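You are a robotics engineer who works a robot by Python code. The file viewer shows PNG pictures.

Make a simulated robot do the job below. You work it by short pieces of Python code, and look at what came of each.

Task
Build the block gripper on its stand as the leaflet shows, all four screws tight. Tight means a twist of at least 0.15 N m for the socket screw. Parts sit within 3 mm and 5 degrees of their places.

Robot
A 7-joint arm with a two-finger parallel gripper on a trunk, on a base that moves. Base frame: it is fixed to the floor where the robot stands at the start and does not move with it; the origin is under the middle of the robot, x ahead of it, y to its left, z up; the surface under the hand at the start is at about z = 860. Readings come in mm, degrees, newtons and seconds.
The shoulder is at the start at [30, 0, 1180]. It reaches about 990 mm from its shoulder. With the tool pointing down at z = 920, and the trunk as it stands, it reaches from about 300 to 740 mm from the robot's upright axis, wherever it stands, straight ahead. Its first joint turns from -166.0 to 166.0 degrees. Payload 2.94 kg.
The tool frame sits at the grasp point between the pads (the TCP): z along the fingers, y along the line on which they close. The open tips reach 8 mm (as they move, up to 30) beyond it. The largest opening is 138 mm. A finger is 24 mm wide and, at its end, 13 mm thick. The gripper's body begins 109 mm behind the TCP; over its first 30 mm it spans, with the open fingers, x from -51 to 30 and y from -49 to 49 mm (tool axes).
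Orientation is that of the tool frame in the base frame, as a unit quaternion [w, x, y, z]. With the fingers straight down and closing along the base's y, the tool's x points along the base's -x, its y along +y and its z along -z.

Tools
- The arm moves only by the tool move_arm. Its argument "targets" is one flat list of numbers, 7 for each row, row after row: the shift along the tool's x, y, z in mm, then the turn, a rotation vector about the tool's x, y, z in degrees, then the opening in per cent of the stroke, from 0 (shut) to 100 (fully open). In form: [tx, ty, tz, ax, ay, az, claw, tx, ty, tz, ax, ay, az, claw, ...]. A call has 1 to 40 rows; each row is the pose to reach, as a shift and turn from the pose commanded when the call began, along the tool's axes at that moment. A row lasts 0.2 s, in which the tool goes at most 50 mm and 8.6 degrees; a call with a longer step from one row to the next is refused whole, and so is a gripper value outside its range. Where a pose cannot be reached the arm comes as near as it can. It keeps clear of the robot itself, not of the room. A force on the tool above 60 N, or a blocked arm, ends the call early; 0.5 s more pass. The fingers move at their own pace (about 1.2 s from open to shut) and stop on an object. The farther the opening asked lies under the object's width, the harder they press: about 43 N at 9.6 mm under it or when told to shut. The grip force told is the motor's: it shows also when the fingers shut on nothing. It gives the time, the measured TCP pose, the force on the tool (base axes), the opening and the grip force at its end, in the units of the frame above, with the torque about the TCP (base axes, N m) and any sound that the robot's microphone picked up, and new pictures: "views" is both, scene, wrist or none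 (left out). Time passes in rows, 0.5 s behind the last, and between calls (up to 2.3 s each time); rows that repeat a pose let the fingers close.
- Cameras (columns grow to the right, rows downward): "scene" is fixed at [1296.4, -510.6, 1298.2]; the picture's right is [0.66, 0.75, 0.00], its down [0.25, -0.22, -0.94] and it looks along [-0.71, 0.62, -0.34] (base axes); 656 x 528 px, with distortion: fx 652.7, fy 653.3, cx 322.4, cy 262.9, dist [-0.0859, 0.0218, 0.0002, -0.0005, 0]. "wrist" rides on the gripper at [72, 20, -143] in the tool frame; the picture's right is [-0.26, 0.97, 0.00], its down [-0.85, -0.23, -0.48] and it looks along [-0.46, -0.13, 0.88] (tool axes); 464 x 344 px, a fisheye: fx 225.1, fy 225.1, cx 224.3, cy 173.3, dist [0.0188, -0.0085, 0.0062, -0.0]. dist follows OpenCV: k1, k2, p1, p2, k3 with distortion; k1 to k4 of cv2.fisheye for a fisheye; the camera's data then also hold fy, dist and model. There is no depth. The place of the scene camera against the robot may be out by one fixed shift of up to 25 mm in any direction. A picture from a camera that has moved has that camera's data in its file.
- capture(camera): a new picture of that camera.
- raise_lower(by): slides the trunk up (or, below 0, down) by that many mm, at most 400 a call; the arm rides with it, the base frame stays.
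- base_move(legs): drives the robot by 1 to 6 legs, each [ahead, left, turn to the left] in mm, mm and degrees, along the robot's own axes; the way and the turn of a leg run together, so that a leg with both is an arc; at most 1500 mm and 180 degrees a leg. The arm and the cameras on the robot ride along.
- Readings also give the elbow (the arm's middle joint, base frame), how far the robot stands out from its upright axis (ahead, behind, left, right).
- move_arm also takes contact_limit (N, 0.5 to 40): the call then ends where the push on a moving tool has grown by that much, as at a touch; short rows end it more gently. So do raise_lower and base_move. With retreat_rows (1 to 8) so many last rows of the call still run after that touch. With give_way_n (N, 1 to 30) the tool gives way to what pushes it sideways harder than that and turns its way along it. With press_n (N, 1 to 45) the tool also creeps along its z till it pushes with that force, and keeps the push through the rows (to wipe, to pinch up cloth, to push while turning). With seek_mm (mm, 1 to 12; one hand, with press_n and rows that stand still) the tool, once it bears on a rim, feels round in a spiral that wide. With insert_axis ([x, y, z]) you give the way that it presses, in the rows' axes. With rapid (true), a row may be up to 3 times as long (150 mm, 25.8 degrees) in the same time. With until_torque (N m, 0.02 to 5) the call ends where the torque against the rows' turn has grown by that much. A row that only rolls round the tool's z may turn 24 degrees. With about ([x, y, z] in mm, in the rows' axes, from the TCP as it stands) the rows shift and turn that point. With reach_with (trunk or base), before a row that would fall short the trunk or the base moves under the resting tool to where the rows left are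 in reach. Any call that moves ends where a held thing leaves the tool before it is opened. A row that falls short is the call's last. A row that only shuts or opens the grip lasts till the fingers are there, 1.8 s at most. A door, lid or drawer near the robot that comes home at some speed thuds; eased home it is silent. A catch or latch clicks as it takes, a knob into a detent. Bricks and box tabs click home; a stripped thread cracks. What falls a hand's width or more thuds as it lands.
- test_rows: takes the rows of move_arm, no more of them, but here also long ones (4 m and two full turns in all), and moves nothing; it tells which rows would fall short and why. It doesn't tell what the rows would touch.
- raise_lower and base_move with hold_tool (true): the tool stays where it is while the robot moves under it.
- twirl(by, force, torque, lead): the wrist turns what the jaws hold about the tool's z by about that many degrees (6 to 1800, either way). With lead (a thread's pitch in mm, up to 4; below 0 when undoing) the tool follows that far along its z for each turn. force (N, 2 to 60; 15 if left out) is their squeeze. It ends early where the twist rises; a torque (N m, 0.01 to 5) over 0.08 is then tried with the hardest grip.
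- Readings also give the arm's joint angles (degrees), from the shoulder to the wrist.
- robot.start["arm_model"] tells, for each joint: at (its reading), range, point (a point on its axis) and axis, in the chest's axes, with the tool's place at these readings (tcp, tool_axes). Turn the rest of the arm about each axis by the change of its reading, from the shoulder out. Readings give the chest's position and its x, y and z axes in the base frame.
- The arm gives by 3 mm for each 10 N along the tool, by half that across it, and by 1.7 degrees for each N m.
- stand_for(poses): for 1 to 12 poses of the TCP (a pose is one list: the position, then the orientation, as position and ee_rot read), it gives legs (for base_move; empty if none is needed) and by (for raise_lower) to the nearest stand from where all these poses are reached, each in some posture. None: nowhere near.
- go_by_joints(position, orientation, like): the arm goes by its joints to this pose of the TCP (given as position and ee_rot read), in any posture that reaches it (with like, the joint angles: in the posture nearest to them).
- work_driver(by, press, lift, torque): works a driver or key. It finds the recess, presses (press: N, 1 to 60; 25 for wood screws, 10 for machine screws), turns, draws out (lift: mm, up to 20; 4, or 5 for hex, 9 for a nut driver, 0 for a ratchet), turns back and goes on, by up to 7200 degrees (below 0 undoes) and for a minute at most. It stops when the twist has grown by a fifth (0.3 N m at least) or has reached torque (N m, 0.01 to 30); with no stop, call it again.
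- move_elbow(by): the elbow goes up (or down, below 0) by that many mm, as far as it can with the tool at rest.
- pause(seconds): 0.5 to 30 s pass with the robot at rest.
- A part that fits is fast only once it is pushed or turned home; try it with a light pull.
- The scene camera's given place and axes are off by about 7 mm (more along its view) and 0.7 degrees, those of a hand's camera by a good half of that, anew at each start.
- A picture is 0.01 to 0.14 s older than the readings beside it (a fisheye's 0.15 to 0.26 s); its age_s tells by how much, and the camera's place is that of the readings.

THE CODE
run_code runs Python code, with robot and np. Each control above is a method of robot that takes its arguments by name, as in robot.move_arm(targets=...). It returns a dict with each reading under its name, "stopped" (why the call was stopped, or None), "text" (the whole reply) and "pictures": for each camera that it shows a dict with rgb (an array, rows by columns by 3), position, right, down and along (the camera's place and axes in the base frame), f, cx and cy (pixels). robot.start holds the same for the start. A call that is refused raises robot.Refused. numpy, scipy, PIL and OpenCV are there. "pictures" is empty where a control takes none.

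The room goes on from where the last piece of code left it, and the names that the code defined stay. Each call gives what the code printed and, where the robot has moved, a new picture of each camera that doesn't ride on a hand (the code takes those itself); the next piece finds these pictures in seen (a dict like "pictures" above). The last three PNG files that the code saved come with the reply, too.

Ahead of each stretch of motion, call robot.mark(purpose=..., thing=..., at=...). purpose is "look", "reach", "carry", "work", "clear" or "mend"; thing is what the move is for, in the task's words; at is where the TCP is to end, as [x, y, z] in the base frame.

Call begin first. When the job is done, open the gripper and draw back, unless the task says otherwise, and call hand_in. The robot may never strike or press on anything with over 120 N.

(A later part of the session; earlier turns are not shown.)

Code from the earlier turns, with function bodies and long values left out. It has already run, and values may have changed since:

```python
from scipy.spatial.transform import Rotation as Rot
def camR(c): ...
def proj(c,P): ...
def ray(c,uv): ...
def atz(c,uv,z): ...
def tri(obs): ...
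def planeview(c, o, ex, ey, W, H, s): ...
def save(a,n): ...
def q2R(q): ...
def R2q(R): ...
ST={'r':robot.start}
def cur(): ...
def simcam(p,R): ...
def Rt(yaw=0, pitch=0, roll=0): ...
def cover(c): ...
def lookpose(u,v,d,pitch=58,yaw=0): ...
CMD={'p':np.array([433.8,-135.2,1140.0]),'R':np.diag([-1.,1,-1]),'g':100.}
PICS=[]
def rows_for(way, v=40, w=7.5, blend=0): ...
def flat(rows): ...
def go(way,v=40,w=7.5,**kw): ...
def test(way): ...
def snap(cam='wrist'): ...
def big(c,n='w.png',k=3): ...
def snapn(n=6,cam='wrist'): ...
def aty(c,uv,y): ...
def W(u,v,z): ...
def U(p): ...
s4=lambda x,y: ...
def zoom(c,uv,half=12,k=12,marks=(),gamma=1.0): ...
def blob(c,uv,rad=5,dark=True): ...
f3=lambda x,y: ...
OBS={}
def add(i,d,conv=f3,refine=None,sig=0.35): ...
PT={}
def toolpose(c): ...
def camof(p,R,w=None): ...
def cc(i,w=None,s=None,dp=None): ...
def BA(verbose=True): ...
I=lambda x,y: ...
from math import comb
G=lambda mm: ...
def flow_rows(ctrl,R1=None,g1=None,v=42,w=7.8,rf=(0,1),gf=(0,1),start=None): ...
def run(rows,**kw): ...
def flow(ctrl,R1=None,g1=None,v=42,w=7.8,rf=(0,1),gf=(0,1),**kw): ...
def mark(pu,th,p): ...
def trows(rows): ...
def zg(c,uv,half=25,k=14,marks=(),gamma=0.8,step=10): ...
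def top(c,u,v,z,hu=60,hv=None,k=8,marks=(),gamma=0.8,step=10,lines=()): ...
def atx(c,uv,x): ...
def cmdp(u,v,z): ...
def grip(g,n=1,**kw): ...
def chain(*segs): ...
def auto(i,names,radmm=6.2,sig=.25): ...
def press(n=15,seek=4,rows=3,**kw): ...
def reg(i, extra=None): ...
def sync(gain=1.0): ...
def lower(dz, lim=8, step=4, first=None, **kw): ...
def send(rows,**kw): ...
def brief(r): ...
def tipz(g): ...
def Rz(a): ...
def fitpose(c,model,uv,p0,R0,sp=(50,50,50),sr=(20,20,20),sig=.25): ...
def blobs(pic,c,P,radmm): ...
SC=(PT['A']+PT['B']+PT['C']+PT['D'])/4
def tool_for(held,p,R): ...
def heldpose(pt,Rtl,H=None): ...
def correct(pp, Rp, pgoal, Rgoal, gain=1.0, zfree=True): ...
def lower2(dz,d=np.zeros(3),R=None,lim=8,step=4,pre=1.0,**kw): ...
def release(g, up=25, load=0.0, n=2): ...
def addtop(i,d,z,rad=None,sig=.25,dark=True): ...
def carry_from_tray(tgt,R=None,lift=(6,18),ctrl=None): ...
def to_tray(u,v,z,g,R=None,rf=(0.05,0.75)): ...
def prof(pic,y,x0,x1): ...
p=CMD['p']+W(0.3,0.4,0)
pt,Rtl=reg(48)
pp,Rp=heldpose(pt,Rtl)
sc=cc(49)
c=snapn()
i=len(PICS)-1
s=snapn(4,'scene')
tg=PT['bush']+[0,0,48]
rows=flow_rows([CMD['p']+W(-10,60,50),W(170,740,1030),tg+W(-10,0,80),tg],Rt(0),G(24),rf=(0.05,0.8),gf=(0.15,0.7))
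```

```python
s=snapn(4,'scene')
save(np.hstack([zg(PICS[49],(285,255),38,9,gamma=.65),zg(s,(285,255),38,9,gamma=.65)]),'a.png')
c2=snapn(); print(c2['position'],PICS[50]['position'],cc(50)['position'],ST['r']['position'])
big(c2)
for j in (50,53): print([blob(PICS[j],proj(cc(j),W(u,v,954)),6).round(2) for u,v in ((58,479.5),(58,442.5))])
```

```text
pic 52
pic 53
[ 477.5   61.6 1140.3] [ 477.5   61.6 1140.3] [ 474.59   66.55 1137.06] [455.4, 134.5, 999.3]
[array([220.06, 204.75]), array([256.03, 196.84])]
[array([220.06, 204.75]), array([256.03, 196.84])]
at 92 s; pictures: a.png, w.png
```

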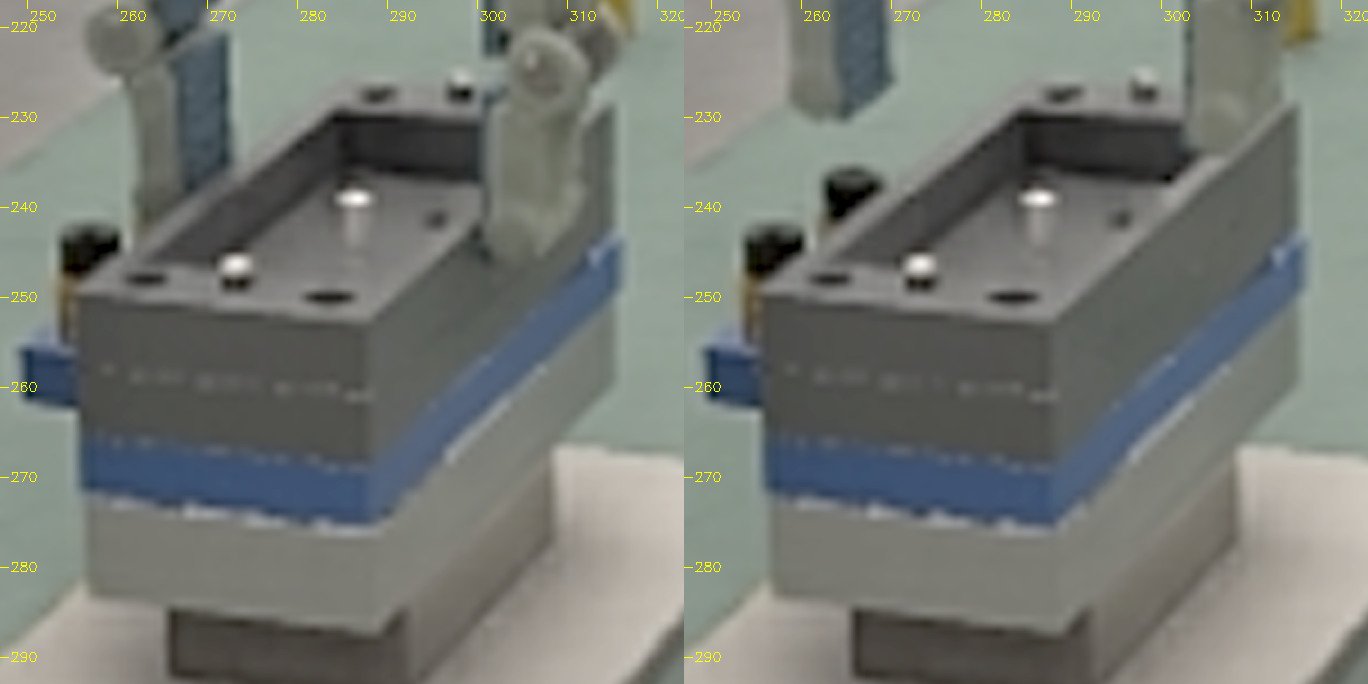

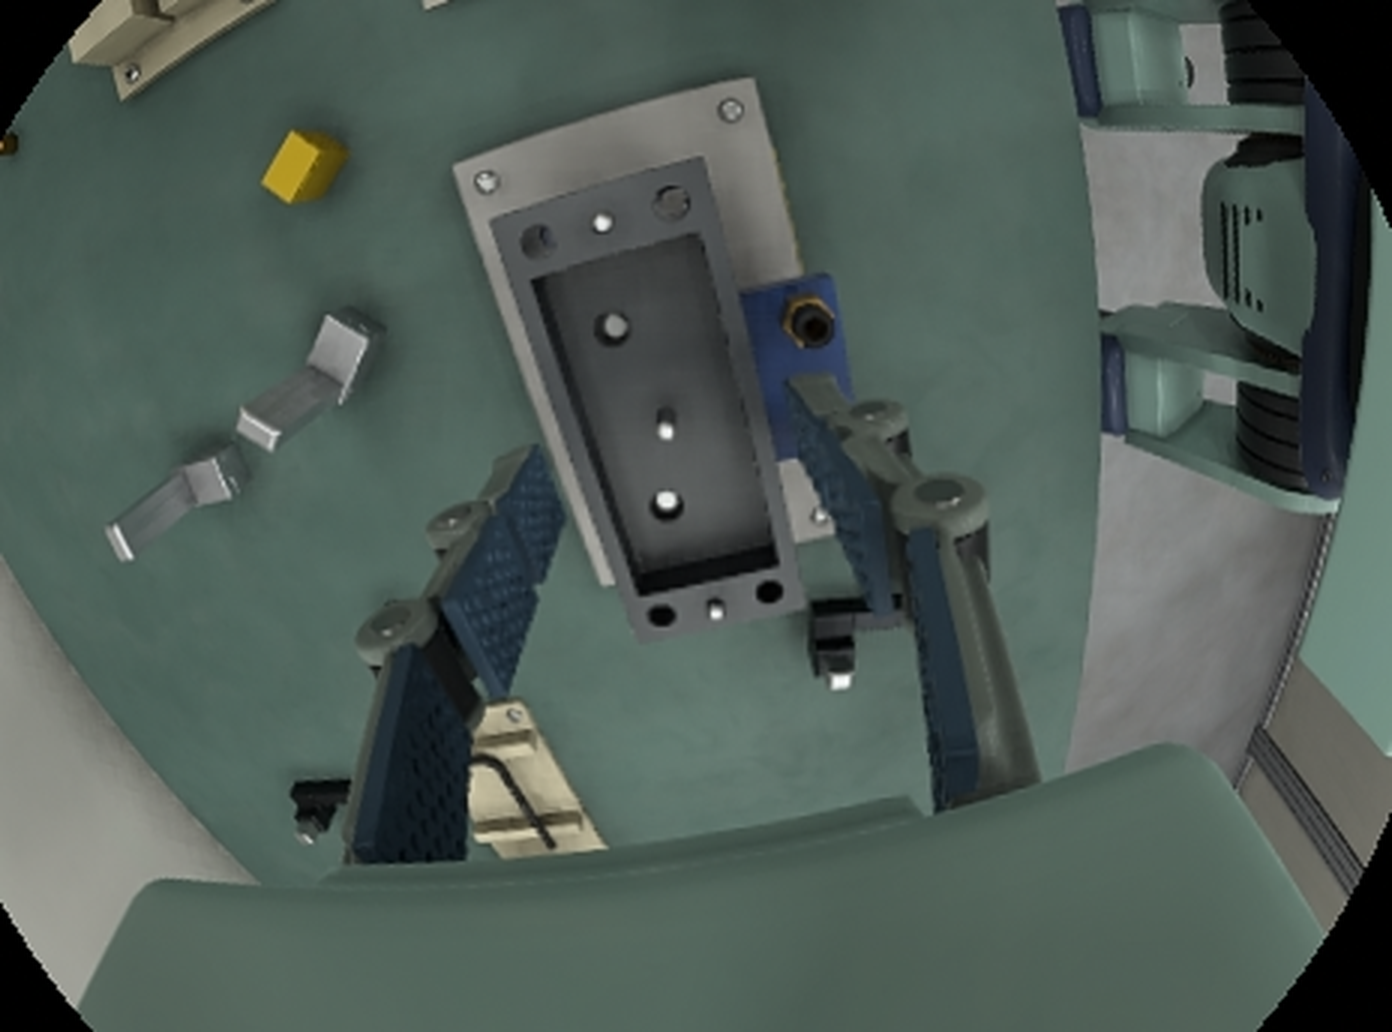

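```python
def flow_rows(ctrl,R1=None,g1=None,v=42,w=7.8,rf=(0,1),gf=(0,1),start=None,ease=True):
    p0,R0,g0=start if start else (CMD['p'],CMD['R'],CMD['g'])
    R1=R0 if R1 is None else R1; g1=g0 if g1 is None else g1
    P=np.array([p0]+[np.asarray(c,float) for c in ctrl]); n=len(P)-1
    t=np.linspace(0,1,400); C=sum(comb(n,i)*((1-t)**(n-i)*t**i)[:,None]*P[i] for i in range(n+1))
    s=np.r_[0,np.cumsum(np.linalg.norm(np.diff(C,axis=0),axis=1))]; Ltot=s[-1]; s=s/max(Ltot,1e-9)
    rv=Rot.from_matrix(R0.T@R1).as_rotvec()
    def at(f):
        p=np.array([np.interp(f,s,C[:,k]) for k in range(3)]) if Ltot>1e-6 else p0
        fr=np.clip((f-rf[0])/(rf[1]-rf[0]),0,1); fg=np.clip((f-gf[0])/(gf[1]-gf[0]),0,1)
        return p,R0@Rot.from_rotvec(rv*fr).as_matrix(),g0+(g1-g0)*fg
    ff=np.linspace(0,1,401); fr=np.clip((ff-rf[0])/(rf[1]-rf[0]),0,1)
    cost=np.maximum(np.diff(ff)*Ltot/v,np.diff(fr)*np.degrees(np.linalg.norm(rv))/w); T=np.r_[0,np.cumsum(cost)]
    tot=T[-1]
    if tot<1e-9: return [at(1.)]
    tail=([.62,.3,.1,.015] if tot>3.5 else [.55,.15,.02]) if ease else []
    n_mid=max(0,int(np.ceil(tot-.55-sum(tail))))
    wts=np.array([.55]+[1.]*n_mid+tail)
    cs=np.cumsum(wts)/wts.sum()*tot
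    return [at(np.interp(x,T,ff)) for x in cs]
rows=flow_rows([CMD['p']+W(-10,60,50),W(170,740,1030),tg+W(-10,0,80),tg],Rt(0),G(24),rf=(0.05,0.8),gf=(0.15,0.7))
r=run(rows)
c=snapn(); i=len(PICS)-1; big(c)
save(top(i,357,759,870.8,25,25,20,marks=[U(PT['bush'])],gamma=.7),'a.png')
```

```text
t 95.5 uvz [358.28 760.06 917.  ] d [ 1.12  0.45 -1.8 ] dR [-0.3  0.2 -0. ] F [-0.91 -0.15 -0.6 ] T [-0.02  0.04  0.  ] gap 23.8 0.0
    joints allow a turn about the tool's z of: [200.0, -160.0]
pic 54
at 95 s; pictures: scene, w.png, a.png
```

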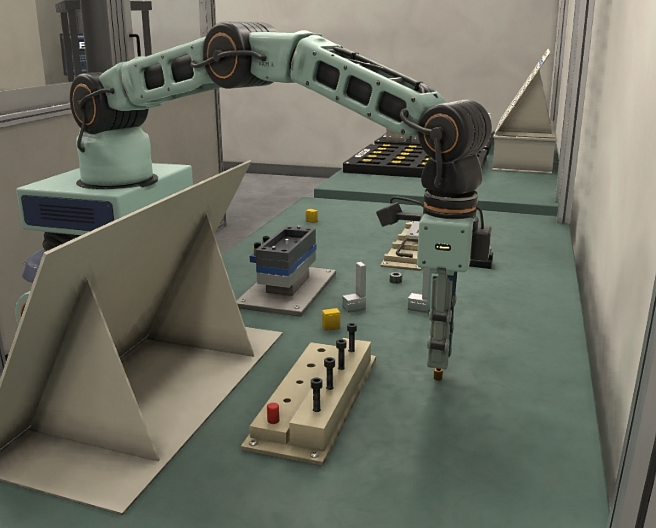

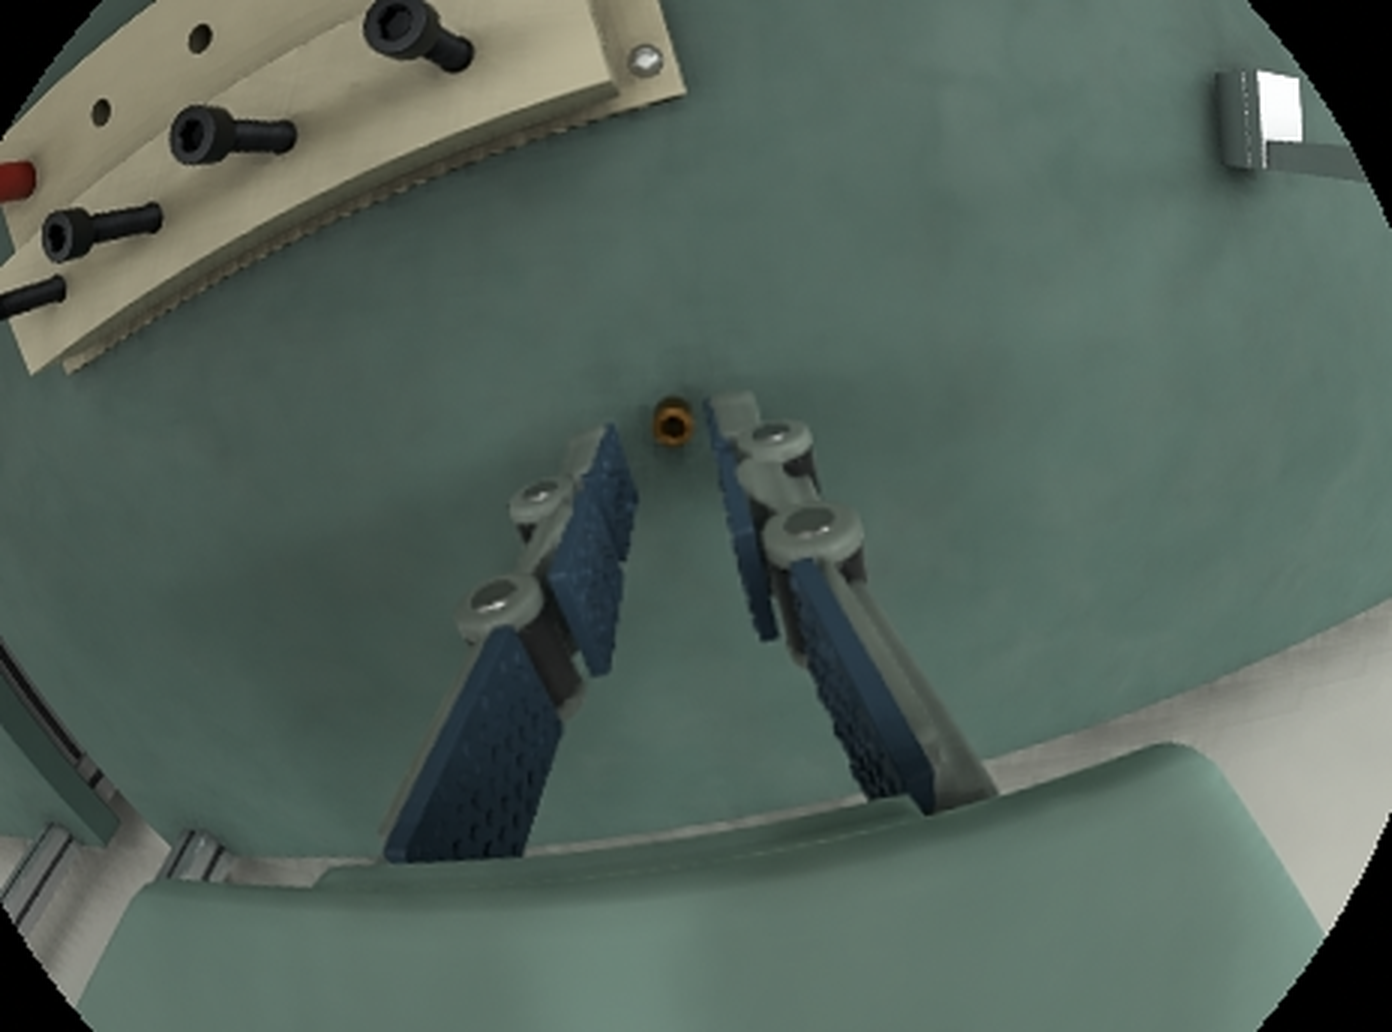

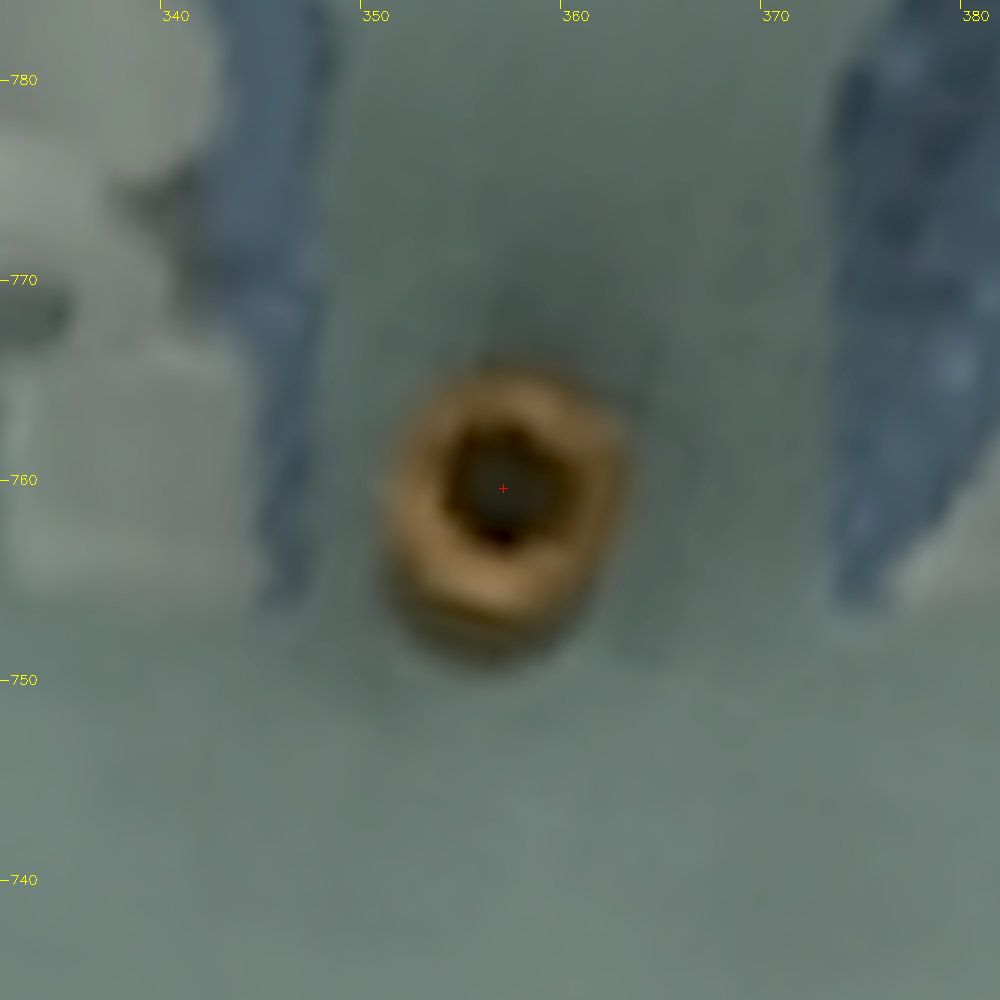

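```python
addtop(54,dict(bush=(357.4,759.6)),870.8,sig=.25)
add(54,dict(tBL=(646,60),s2t=(190,135),s3t=(59,236),s1t=(391,24),s1b=(457,52),s2b=(284,136),s3b=(152,218)),sig=.5)
reg(54); sync(0.8)
tg=W(357.3,759.6,890.2)
r=run(flow_rows([tg],Rt(0),G(22),v=16,ease=False)+[(tg,Rt(0),0)])
c=snapn(); save(zg(c,(220,150),25,20),'a.png')
```

```text
reg 54 dp [-0.59  0.11  1.46 -0.09 -0.02 -0.01] rms 0.96 tool [357.99 759.84 917.7 ] minus cmd [ 0.84  0.24 -1.1 ] rot [-0.33  0.05 -0.06] rot abs [-0.33  0.05 -0.06]
t 97.1 uvz [356.49 759.04 889.1 ] d [-0.81 -0.56 -1.1 ] dR [ 0.    0.   -0.11] F [-0.05  0.5  -0.2 ] T [0.01 0.02 0.03] gap 11.3 42.7
    joints allow a turn about the tool's z of: [200.0, -160.0]
pic 55
at 97 s; pictures: scene, a.png
```

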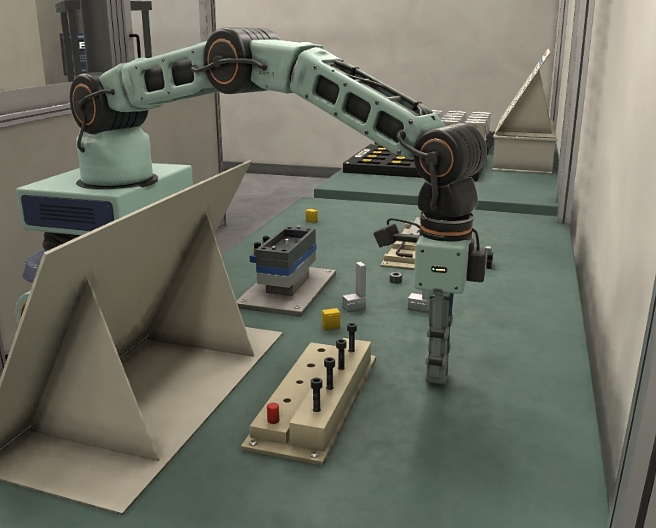

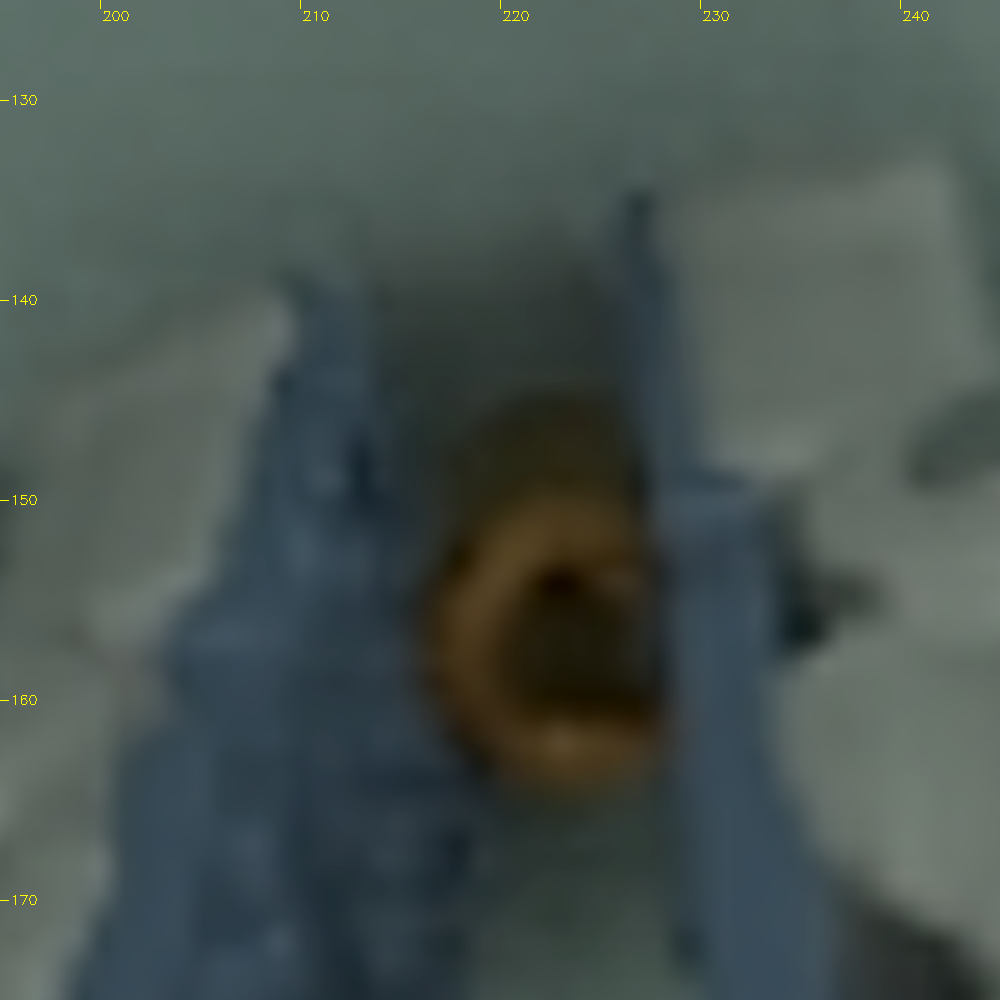

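```python
ct=camof(np.zeros(3),np.eye(3)); q=atz(ct,(223.7,157.1),18.6); print(q)
sync(0.5)
tgt=W(122.8+q[1],460.75+q[0],990)
p=CMD['p']; rows=[(p+[0,0,6],CMD['R'],0)]
rows+=flow_rows([p+W(-40,0,150),W(170,640,1050),tgt+[0,0,60],tgt],Rt(0),start=rows[-1])
print([tuple(int(x) for x in U(r[0])) for r in rows])
mark('carry','bushing',tgt-[0,0,19])
r=run(rows)
c=snapn(); i=len(PICS)-1; s=snapn(4,'scene'); big(c)
save(np.hstack([zg(c,(220,150),25,13,gamma=.6),zg(s,(286,235),25,13,gamma=.6)]),'a.png')
```

```text
[-1.82  0.18 18.6 ]
[(357, 758, 895), (350, 757, 916), (331, 749, 951), (308, 734, 979), (281, 712, 1001), (255, 685, 1016), (230, 655, 1027), (206, 623, 1033), (183, 590, 1036), (163, 555, 1035), (145, 519, 1031), (131, 483, 1020), (124, 464, 1005), (123, 459, 994), (122, 458, 990), (122, 458, 990)]
t 100.7 uvz [122.31 459.43 990.3 ] d [-0.67  0.5   0.3 ] dR [-0.    0.   -0.11] F [1.07 0.41 1.  ] T [-0.    0.01 -0.01] gap 11.3 43.0
    joints allow a turn about the tool's z of: [240.0, -230.0]
pic 56
pic 57
at 101 s; pictures: scene, w.png, a.png
```

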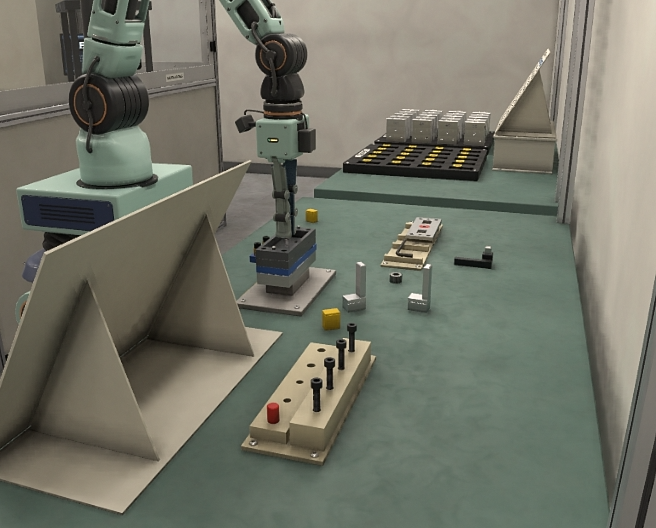

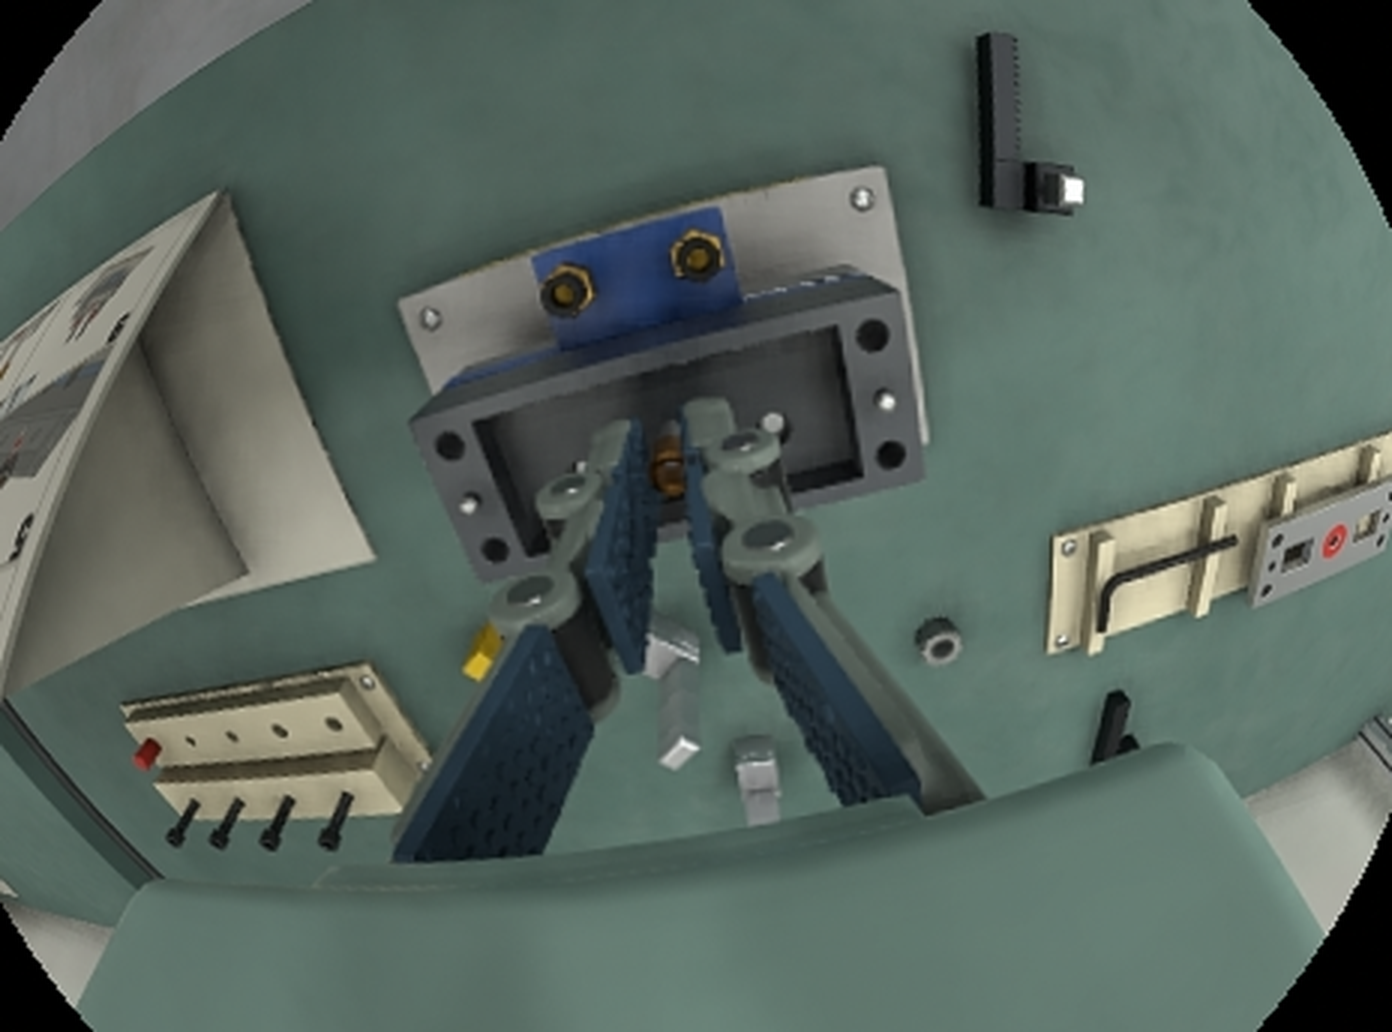

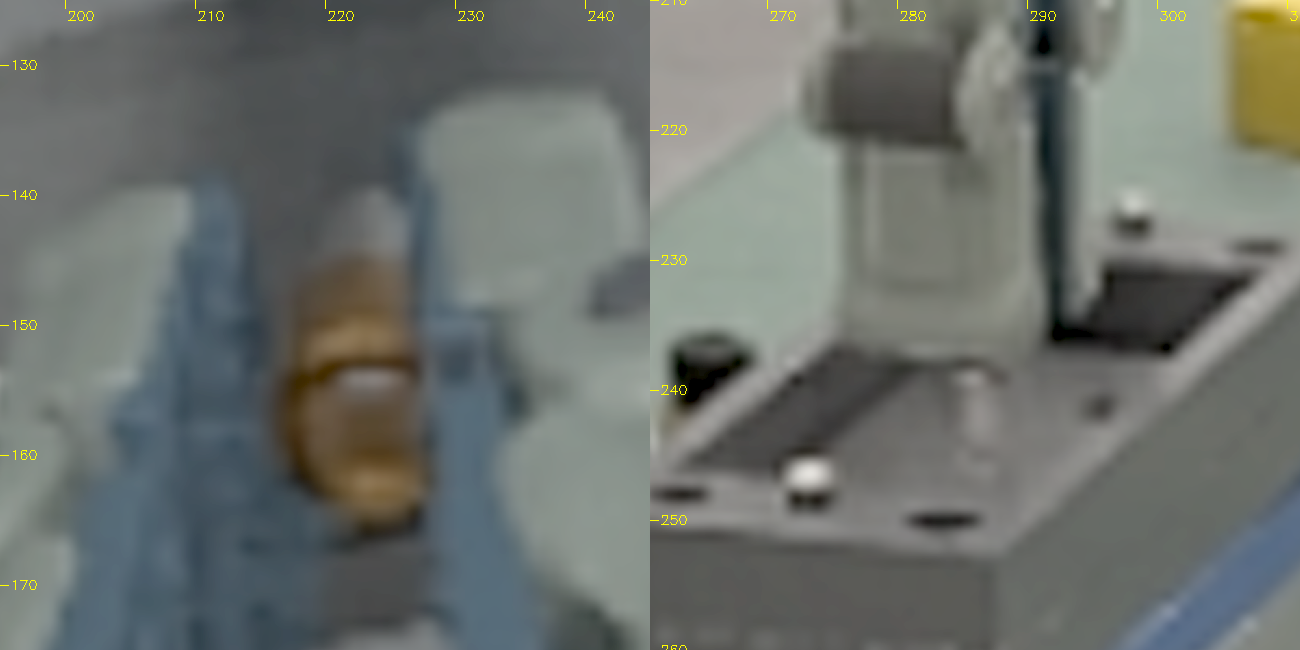

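```python
add(56,dict(HA=(449,446),HB=(495,549),HC=(872,335),HD=(890,454)),refine=7,sig=.2)
add(56,dict(FL=(862,198),FR=(430,318),pin=(942,648),kFR=(1069,547),kBR=(1062,640),e1=(222,189),e2=(375,558),d1b=(333,724),d2b=(280,731),tFL=(367,682),cov=(1334,541)),sig=.45)
add(57,dict(HA=(263.2,248.0),HB=(283.5,250.0),HC=(288.9,227.6),HD=(307.6,229.1)),conv=I,sig=.25)
add(48,dict(HB=(527,253),HA=(674,208),HD=(666,649),HC=(779,624)),sig=.3)
for k in [k for k in OBS if k[0] in (42,54)]: OBS[k]=(OBS[k][0],max(OBS[k][1],1.0))
BA(False)
for n in ['HA','HB','HC','HD','A','B','C','D','pin']: print(n,U(PT[n]))
HC0=np.mean([PT[n] for n in ('HA','HB','HC','HD')],0); print(U(HC0))
p,R=reg(56); print(U(p+R@[q[0],q[1],31.3]))
c=cc(56); print(proj(c,HC0-[0,0,15]),proj(c,HC0-[0,0,2]))
```

```text
w [-5.52 -0.37  4.2   0.04  0.03  0.17] sd [0.28 0.25 0.39 0.05 0.06 0.05]
s [ 10.52 -19.09  -0.8   -0.27  -0.    -0.23]
HA [183.76 442.53 953.86]
HB [183.72 478.62 953.92]
HC [ 61.41 443.06 953.7 ]
HD [ 61.7  478.88 954.08]
A [183.61 442.84 913.14]
B [183.65 478.81 913.35]
C [ 61.58 443.01 913.49]
D [ 61.48 479.14 913.11]
pin [ 25.48 635.03 870.46]
[122.65 460.77 953.89]
reg 56 dp [-0.51 -0.09 -0.85  0.04  0.06  0.06] rms 0.17 tool [122.28 458.74 989.98] minus cmd [-0.7  -0.19 -0.02] rot [-0.05  0.11 -0.08] rot abs [-0.05  0.11 -0.08]
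[122.04 460.53 958.68]
[223.14 142.62] [223.07 148.01]
at 101 s; pictures: none, as the robot has not moved
```

```python
mark('work','bushing',CMD['p']-[0,0,19])
p=CMD['p']+W(0.6,0.2,0)
r=send([(p,CMD['R'],0)]*10,press_n=10)
c=snapn(); save(zg(c,(220,150),25,16,gamma=.6),'a.png')
```

```text
t 102.8 uvz [123.99 459.11 971.3 ] d [ 0.41 -0.02  0.  ] dR [ 0.14  0.08 -0.11] F [-1.03 -1.13 11.1 ] T [-0.05  0.01 -0.04] gap 11.3 43.0
    mean force: [-0.75, 0.55, 3.09] / joints allow a turn about the tool's z of: [240.0, -230.0]
pic 58
at 103 s; pictures: scene, a.png
```

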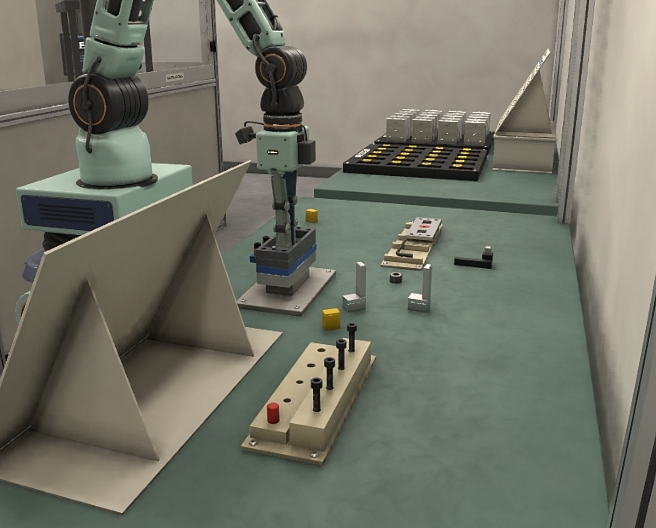

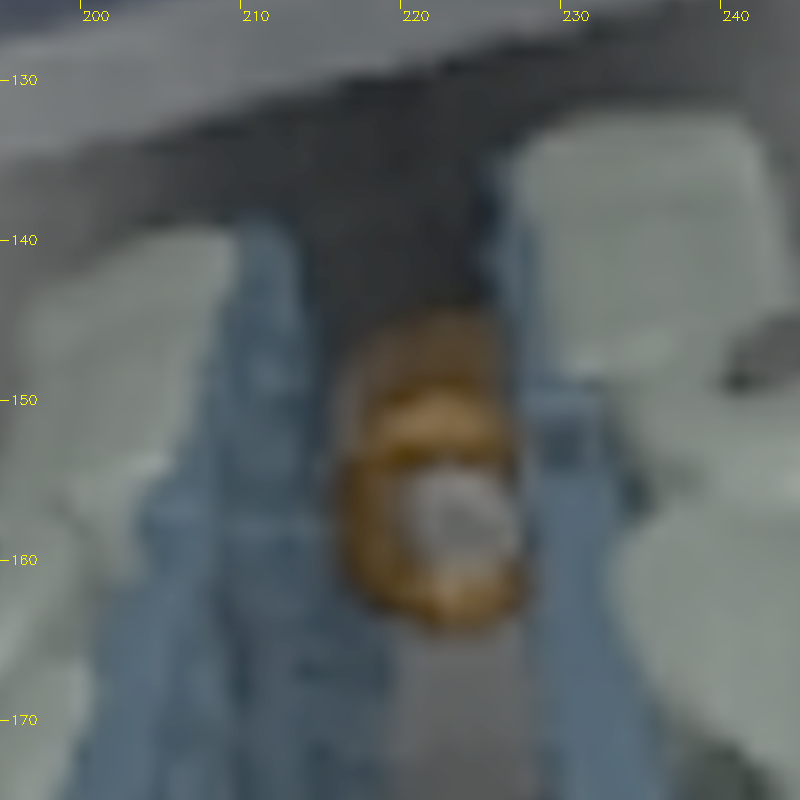

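```python
mark('clear','bushing',CMD['p']+[0,0,22])
rows=release(G(22),22,11)
tg=PT['pin']+[0,0,48]
rows+=flow_rows([rows[-1][0]+W(0,20,45),tg+W(0,-10,130),tg],Rt(0),G(38),gf=(0.2,0.7),start=rows[-1])
print([tuple(int(x) for x in U(r[0])) for r in rows])
r=run(rows[:4]); mark('reach','pinion',PT['pin']+[0,0,20]); r=run(rows[4:])
c=snapn(); i=len(PICS)-1; big(c)
save(top(i,25.5,635,870.5,25,25,20,marks=[U(PT['pin'])],gamma=.7),'a.png')
```

```text
[(123, 459, 971), (123, 459, 971), (123, 459, 979), (123, 459, 993), (118, 473, 1009), (100, 507, 1022), (79, 542, 1022), (59, 575, 1013), (41, 605, 992), (29, 626, 959), (26, 632, 935), (25, 634, 923), (25, 634, 919), (25, 635, 918)]
t 104.3 uvz [123.33 458.22 992.9 ] d [-0.25 -0.91 -0.4 ] dR [ 0.14  0.08 -0.11] F [0.28 0.65 0.2 ] T [-0.   -0.02 -0.01] gap 22.1 0.0
    joints allow a turn about the tool's z of: [240.0, -230.0]
t 106.8 uvz [ 24.76 636.52 917.5 ] d [-0.72  1.49 -0.96] dR [ 0.36  0.02 -0.11] F [ 0.12 -0.19  0.9 ] T [-0.03 -0.01  0.  ] gap 37.8 0.1
    joints allow a turn about the tool's z of: [210.0, -220.0]
pic 59
at 107 s; pictures: scene, w.png, a.png
```

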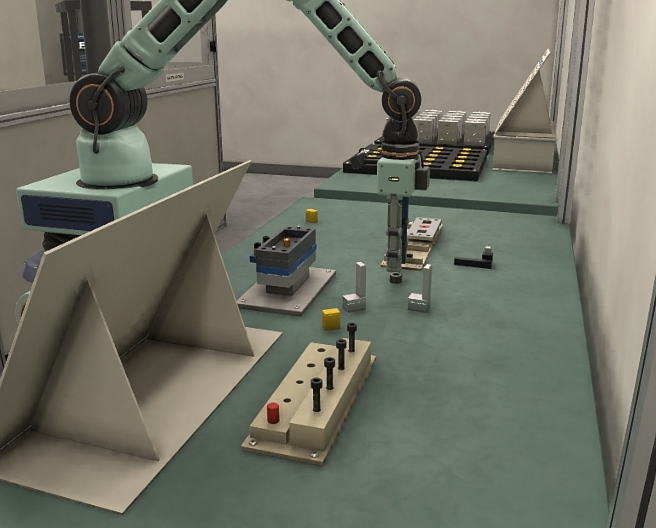

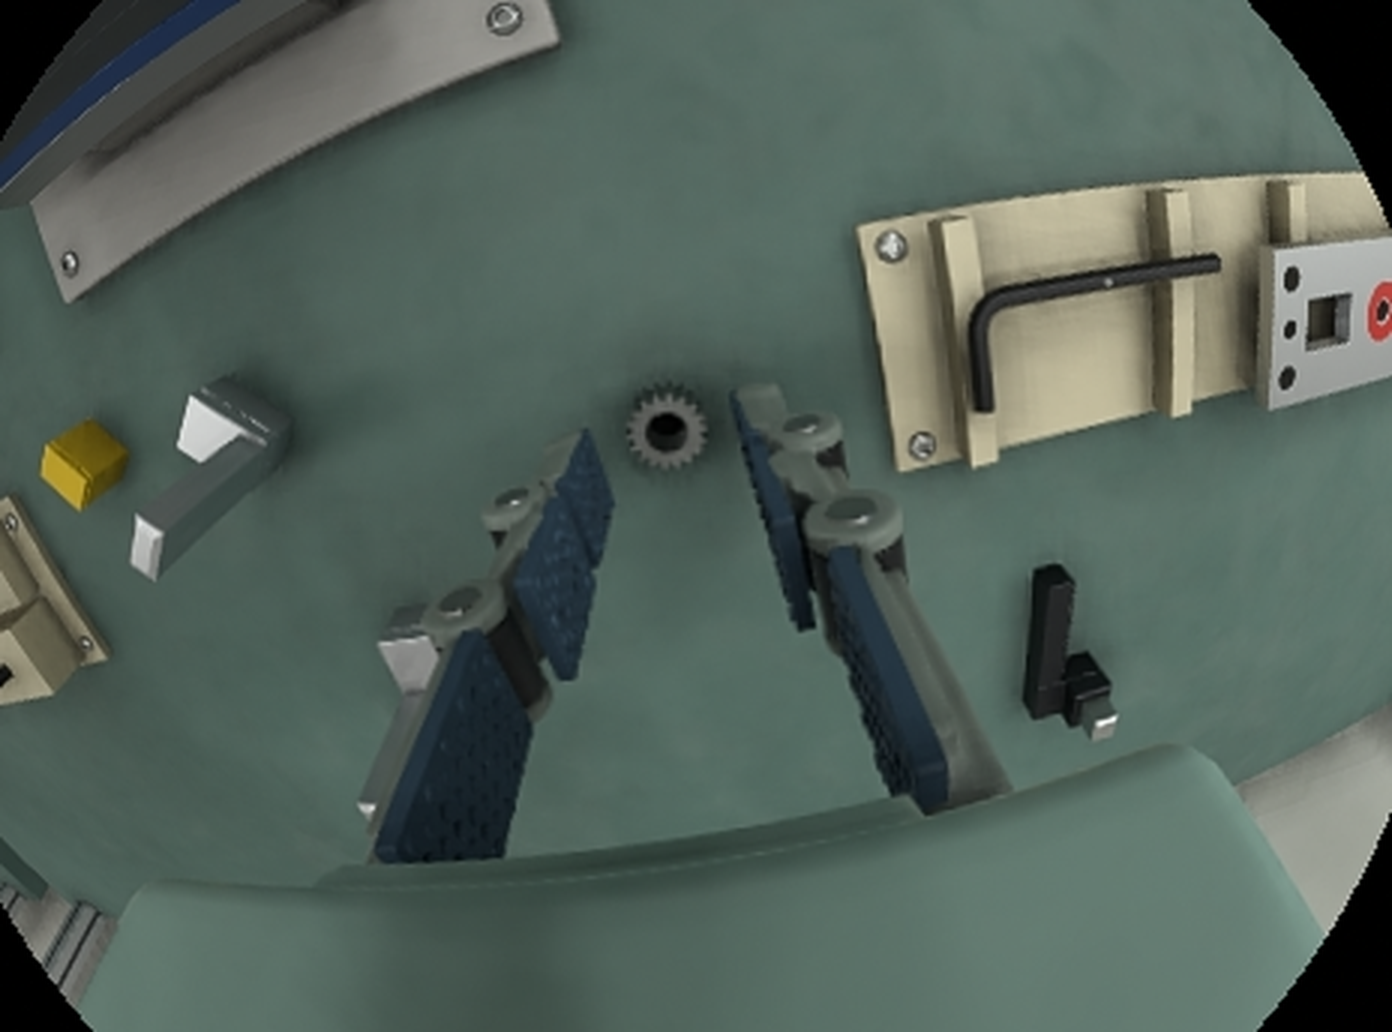

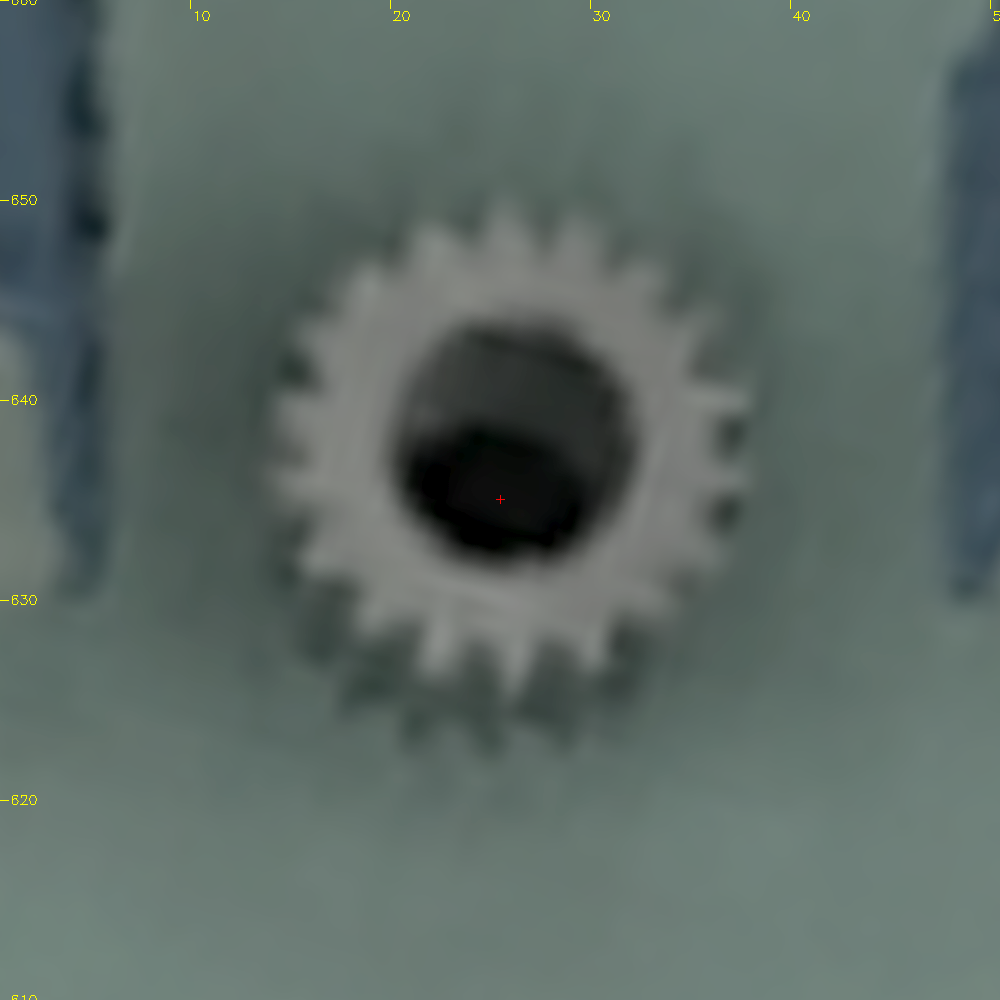

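```python
uvp=proj(cc(59),W(26.1,637.7,870.5))
add(59,dict(BL=(504,19),BR=(69,262),kFR=(891,245),kBR=(922,445),tFL=(11,521),tBL=(85,644)),sig=.45)
reg(59)
pin,e=tri([(cc(59),uvp),(cc(5),s4(704,338)),(cc(44),f3(1232,84)),(cc(24),f3(1100,35))]); print(U(pin),e,U(atz(cc(59),uvp,pin[2])))
pin=atz(cc(59),uvp,pin[2])
sync(0.8)
tg=pin.copy(); tg[2]=891.0
r=run(flow_rows([tg],Rt(0),G(34),v=16,ease=False)+[(tg,Rt(0),G(11))])
c=snapn(); save(zg(c,(222,152),25,20),'a.png')
```

```text
reg 59 dp [-1.32 -0.43 -0.83  0.07  0.12  0.03] rms 0.46 tool [ 24.31 634.73 916.87] minus cmd [-1.17 -0.3  -1.59] rot [ 0.26  0.21 -0.15] rot abs [ 0.26  0.21 -0.15]
[ 25.75 635.4  871.08] [array([-0.4, -0.3]), array([-0.3,  0.1]), array([-0.3,  0.1]), array([ 0.6, -0.6])] [ 25.52 635.77 871.08]
t 108.4 uvz [ 26.44 636.2  891.2 ] d [0.92 0.43 0.2 ] dR [-0.11  0.03 -0.11] F [ 0.69  0.17 -0.2 ] T [ 0.01 -0.05 -0.03] gap 21.4 40.4
    joints allow a turn about the tool's z of: [210.0, -220.0]
pic 60
at 108 s; pictures: scene, a.png
```

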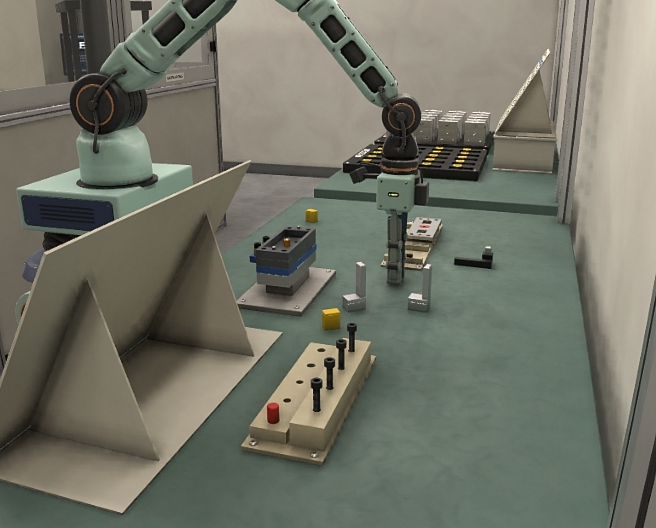

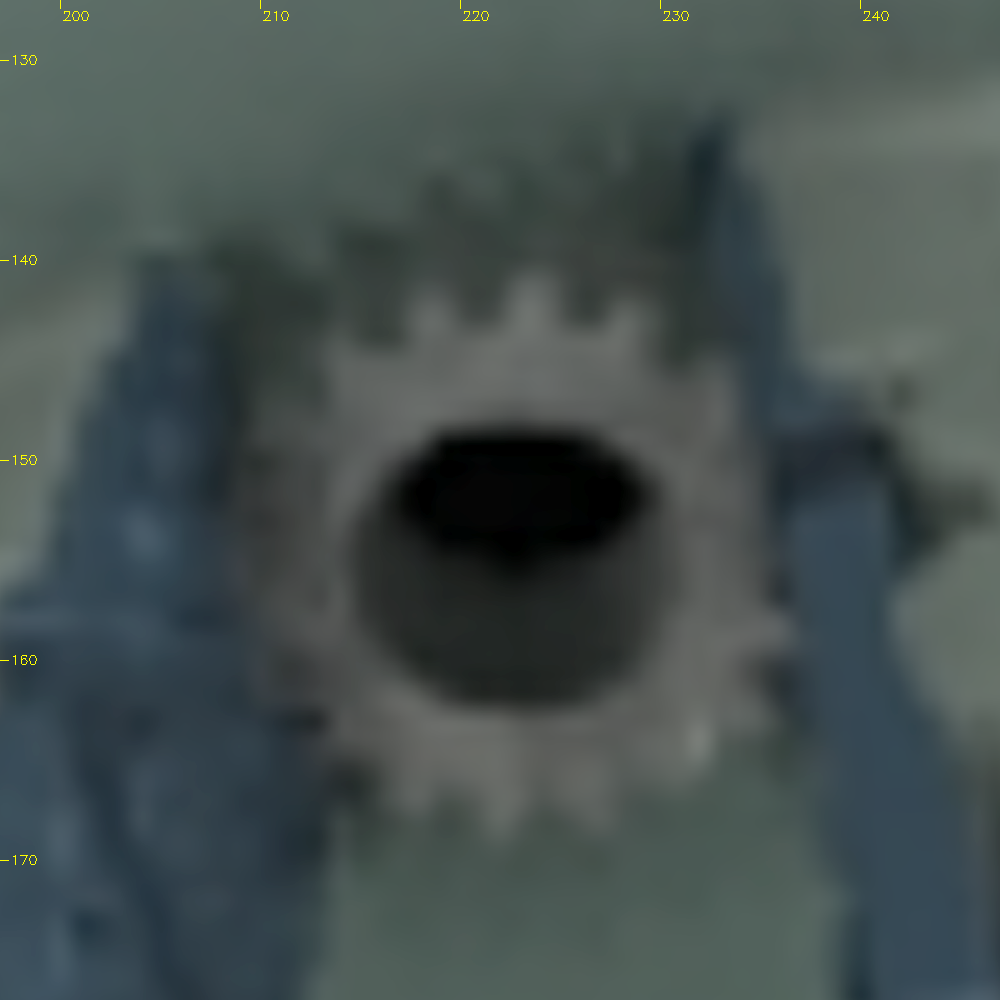

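```python
ct=camof(np.zeros(3),np.eye(3)); q=atz(ct,(222.6,155.3),20.2); print(q)
sync(0.5)
tgt=W(122.65+q[1],460.77+q[0],991)
p=CMD['p']; g=G(8); rows=[(p+[0,0,6],CMD['R'],g)]
rows+=flow_rows([p+W(0,0,160),tgt+W(-10,20,70),tgt],Rt(0),start=rows[-1])
print([tuple(int(x) for x in U(r[0])) for r in rows])
mark('carry','pinion',tgt-[0,0,19])
r=run(rows)
c=snapn(); i=len(PICS)-1; s=snapn(4,'scene'); big(c)
save(np.hstack([zg(c,(220,150),25,13,gamma=.6),zg(s,(286,235),25,13,gamma=.6)]),'a.png')
auto(i,['HA','HB','HC','HD'],5.6,.2); p,R=reg(i); print(U(p+R@[q[0],q[1],33]),U(HC0))
```

```text
[-0.89 -0.37 20.2 ]
[(25, 635, 896), (26, 634, 918), (31, 625, 956), (41, 608, 990), (55, 581, 1015), (73, 549, 1029), (92, 515, 1032), (110, 482, 1021), (118, 466, 1005), (121, 461, 995), (122, 460, 991), (122, 459, 991)]
t 111.3 uvz [123.54 461.84 990.9 ] d [ 1.25  1.96 -0.1 ] dR [-0.06 -0.22  0.11] F [-0.53  0.67  0.  ] T [ 0.02 -0.01  0.03] gap 21.4 40.4
    joints allow a turn about the tool's z of: [240.0, -230.0]
pic 61
pic 62
HA [-0.1  0.4] HB [-0.1  0.3] HC [0.  0.6] HD [0.1 0.7] 
reg 61 dp [-0.35 -0.06 -0.24 -0.02 -0.01  0.05] rms 0.06 tool [123.02 461.04 990.5 ] minus cmd [ 0.74  1.16 -0.5 ] rot [-0.07 -0.21  0.16] rot abs [-0.07 -0.21  0.16]
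[123.51 461.89 957.5 ] [122.65 460.77 953.89]
at 111 s; pictures: scene, w.png, a.png
```

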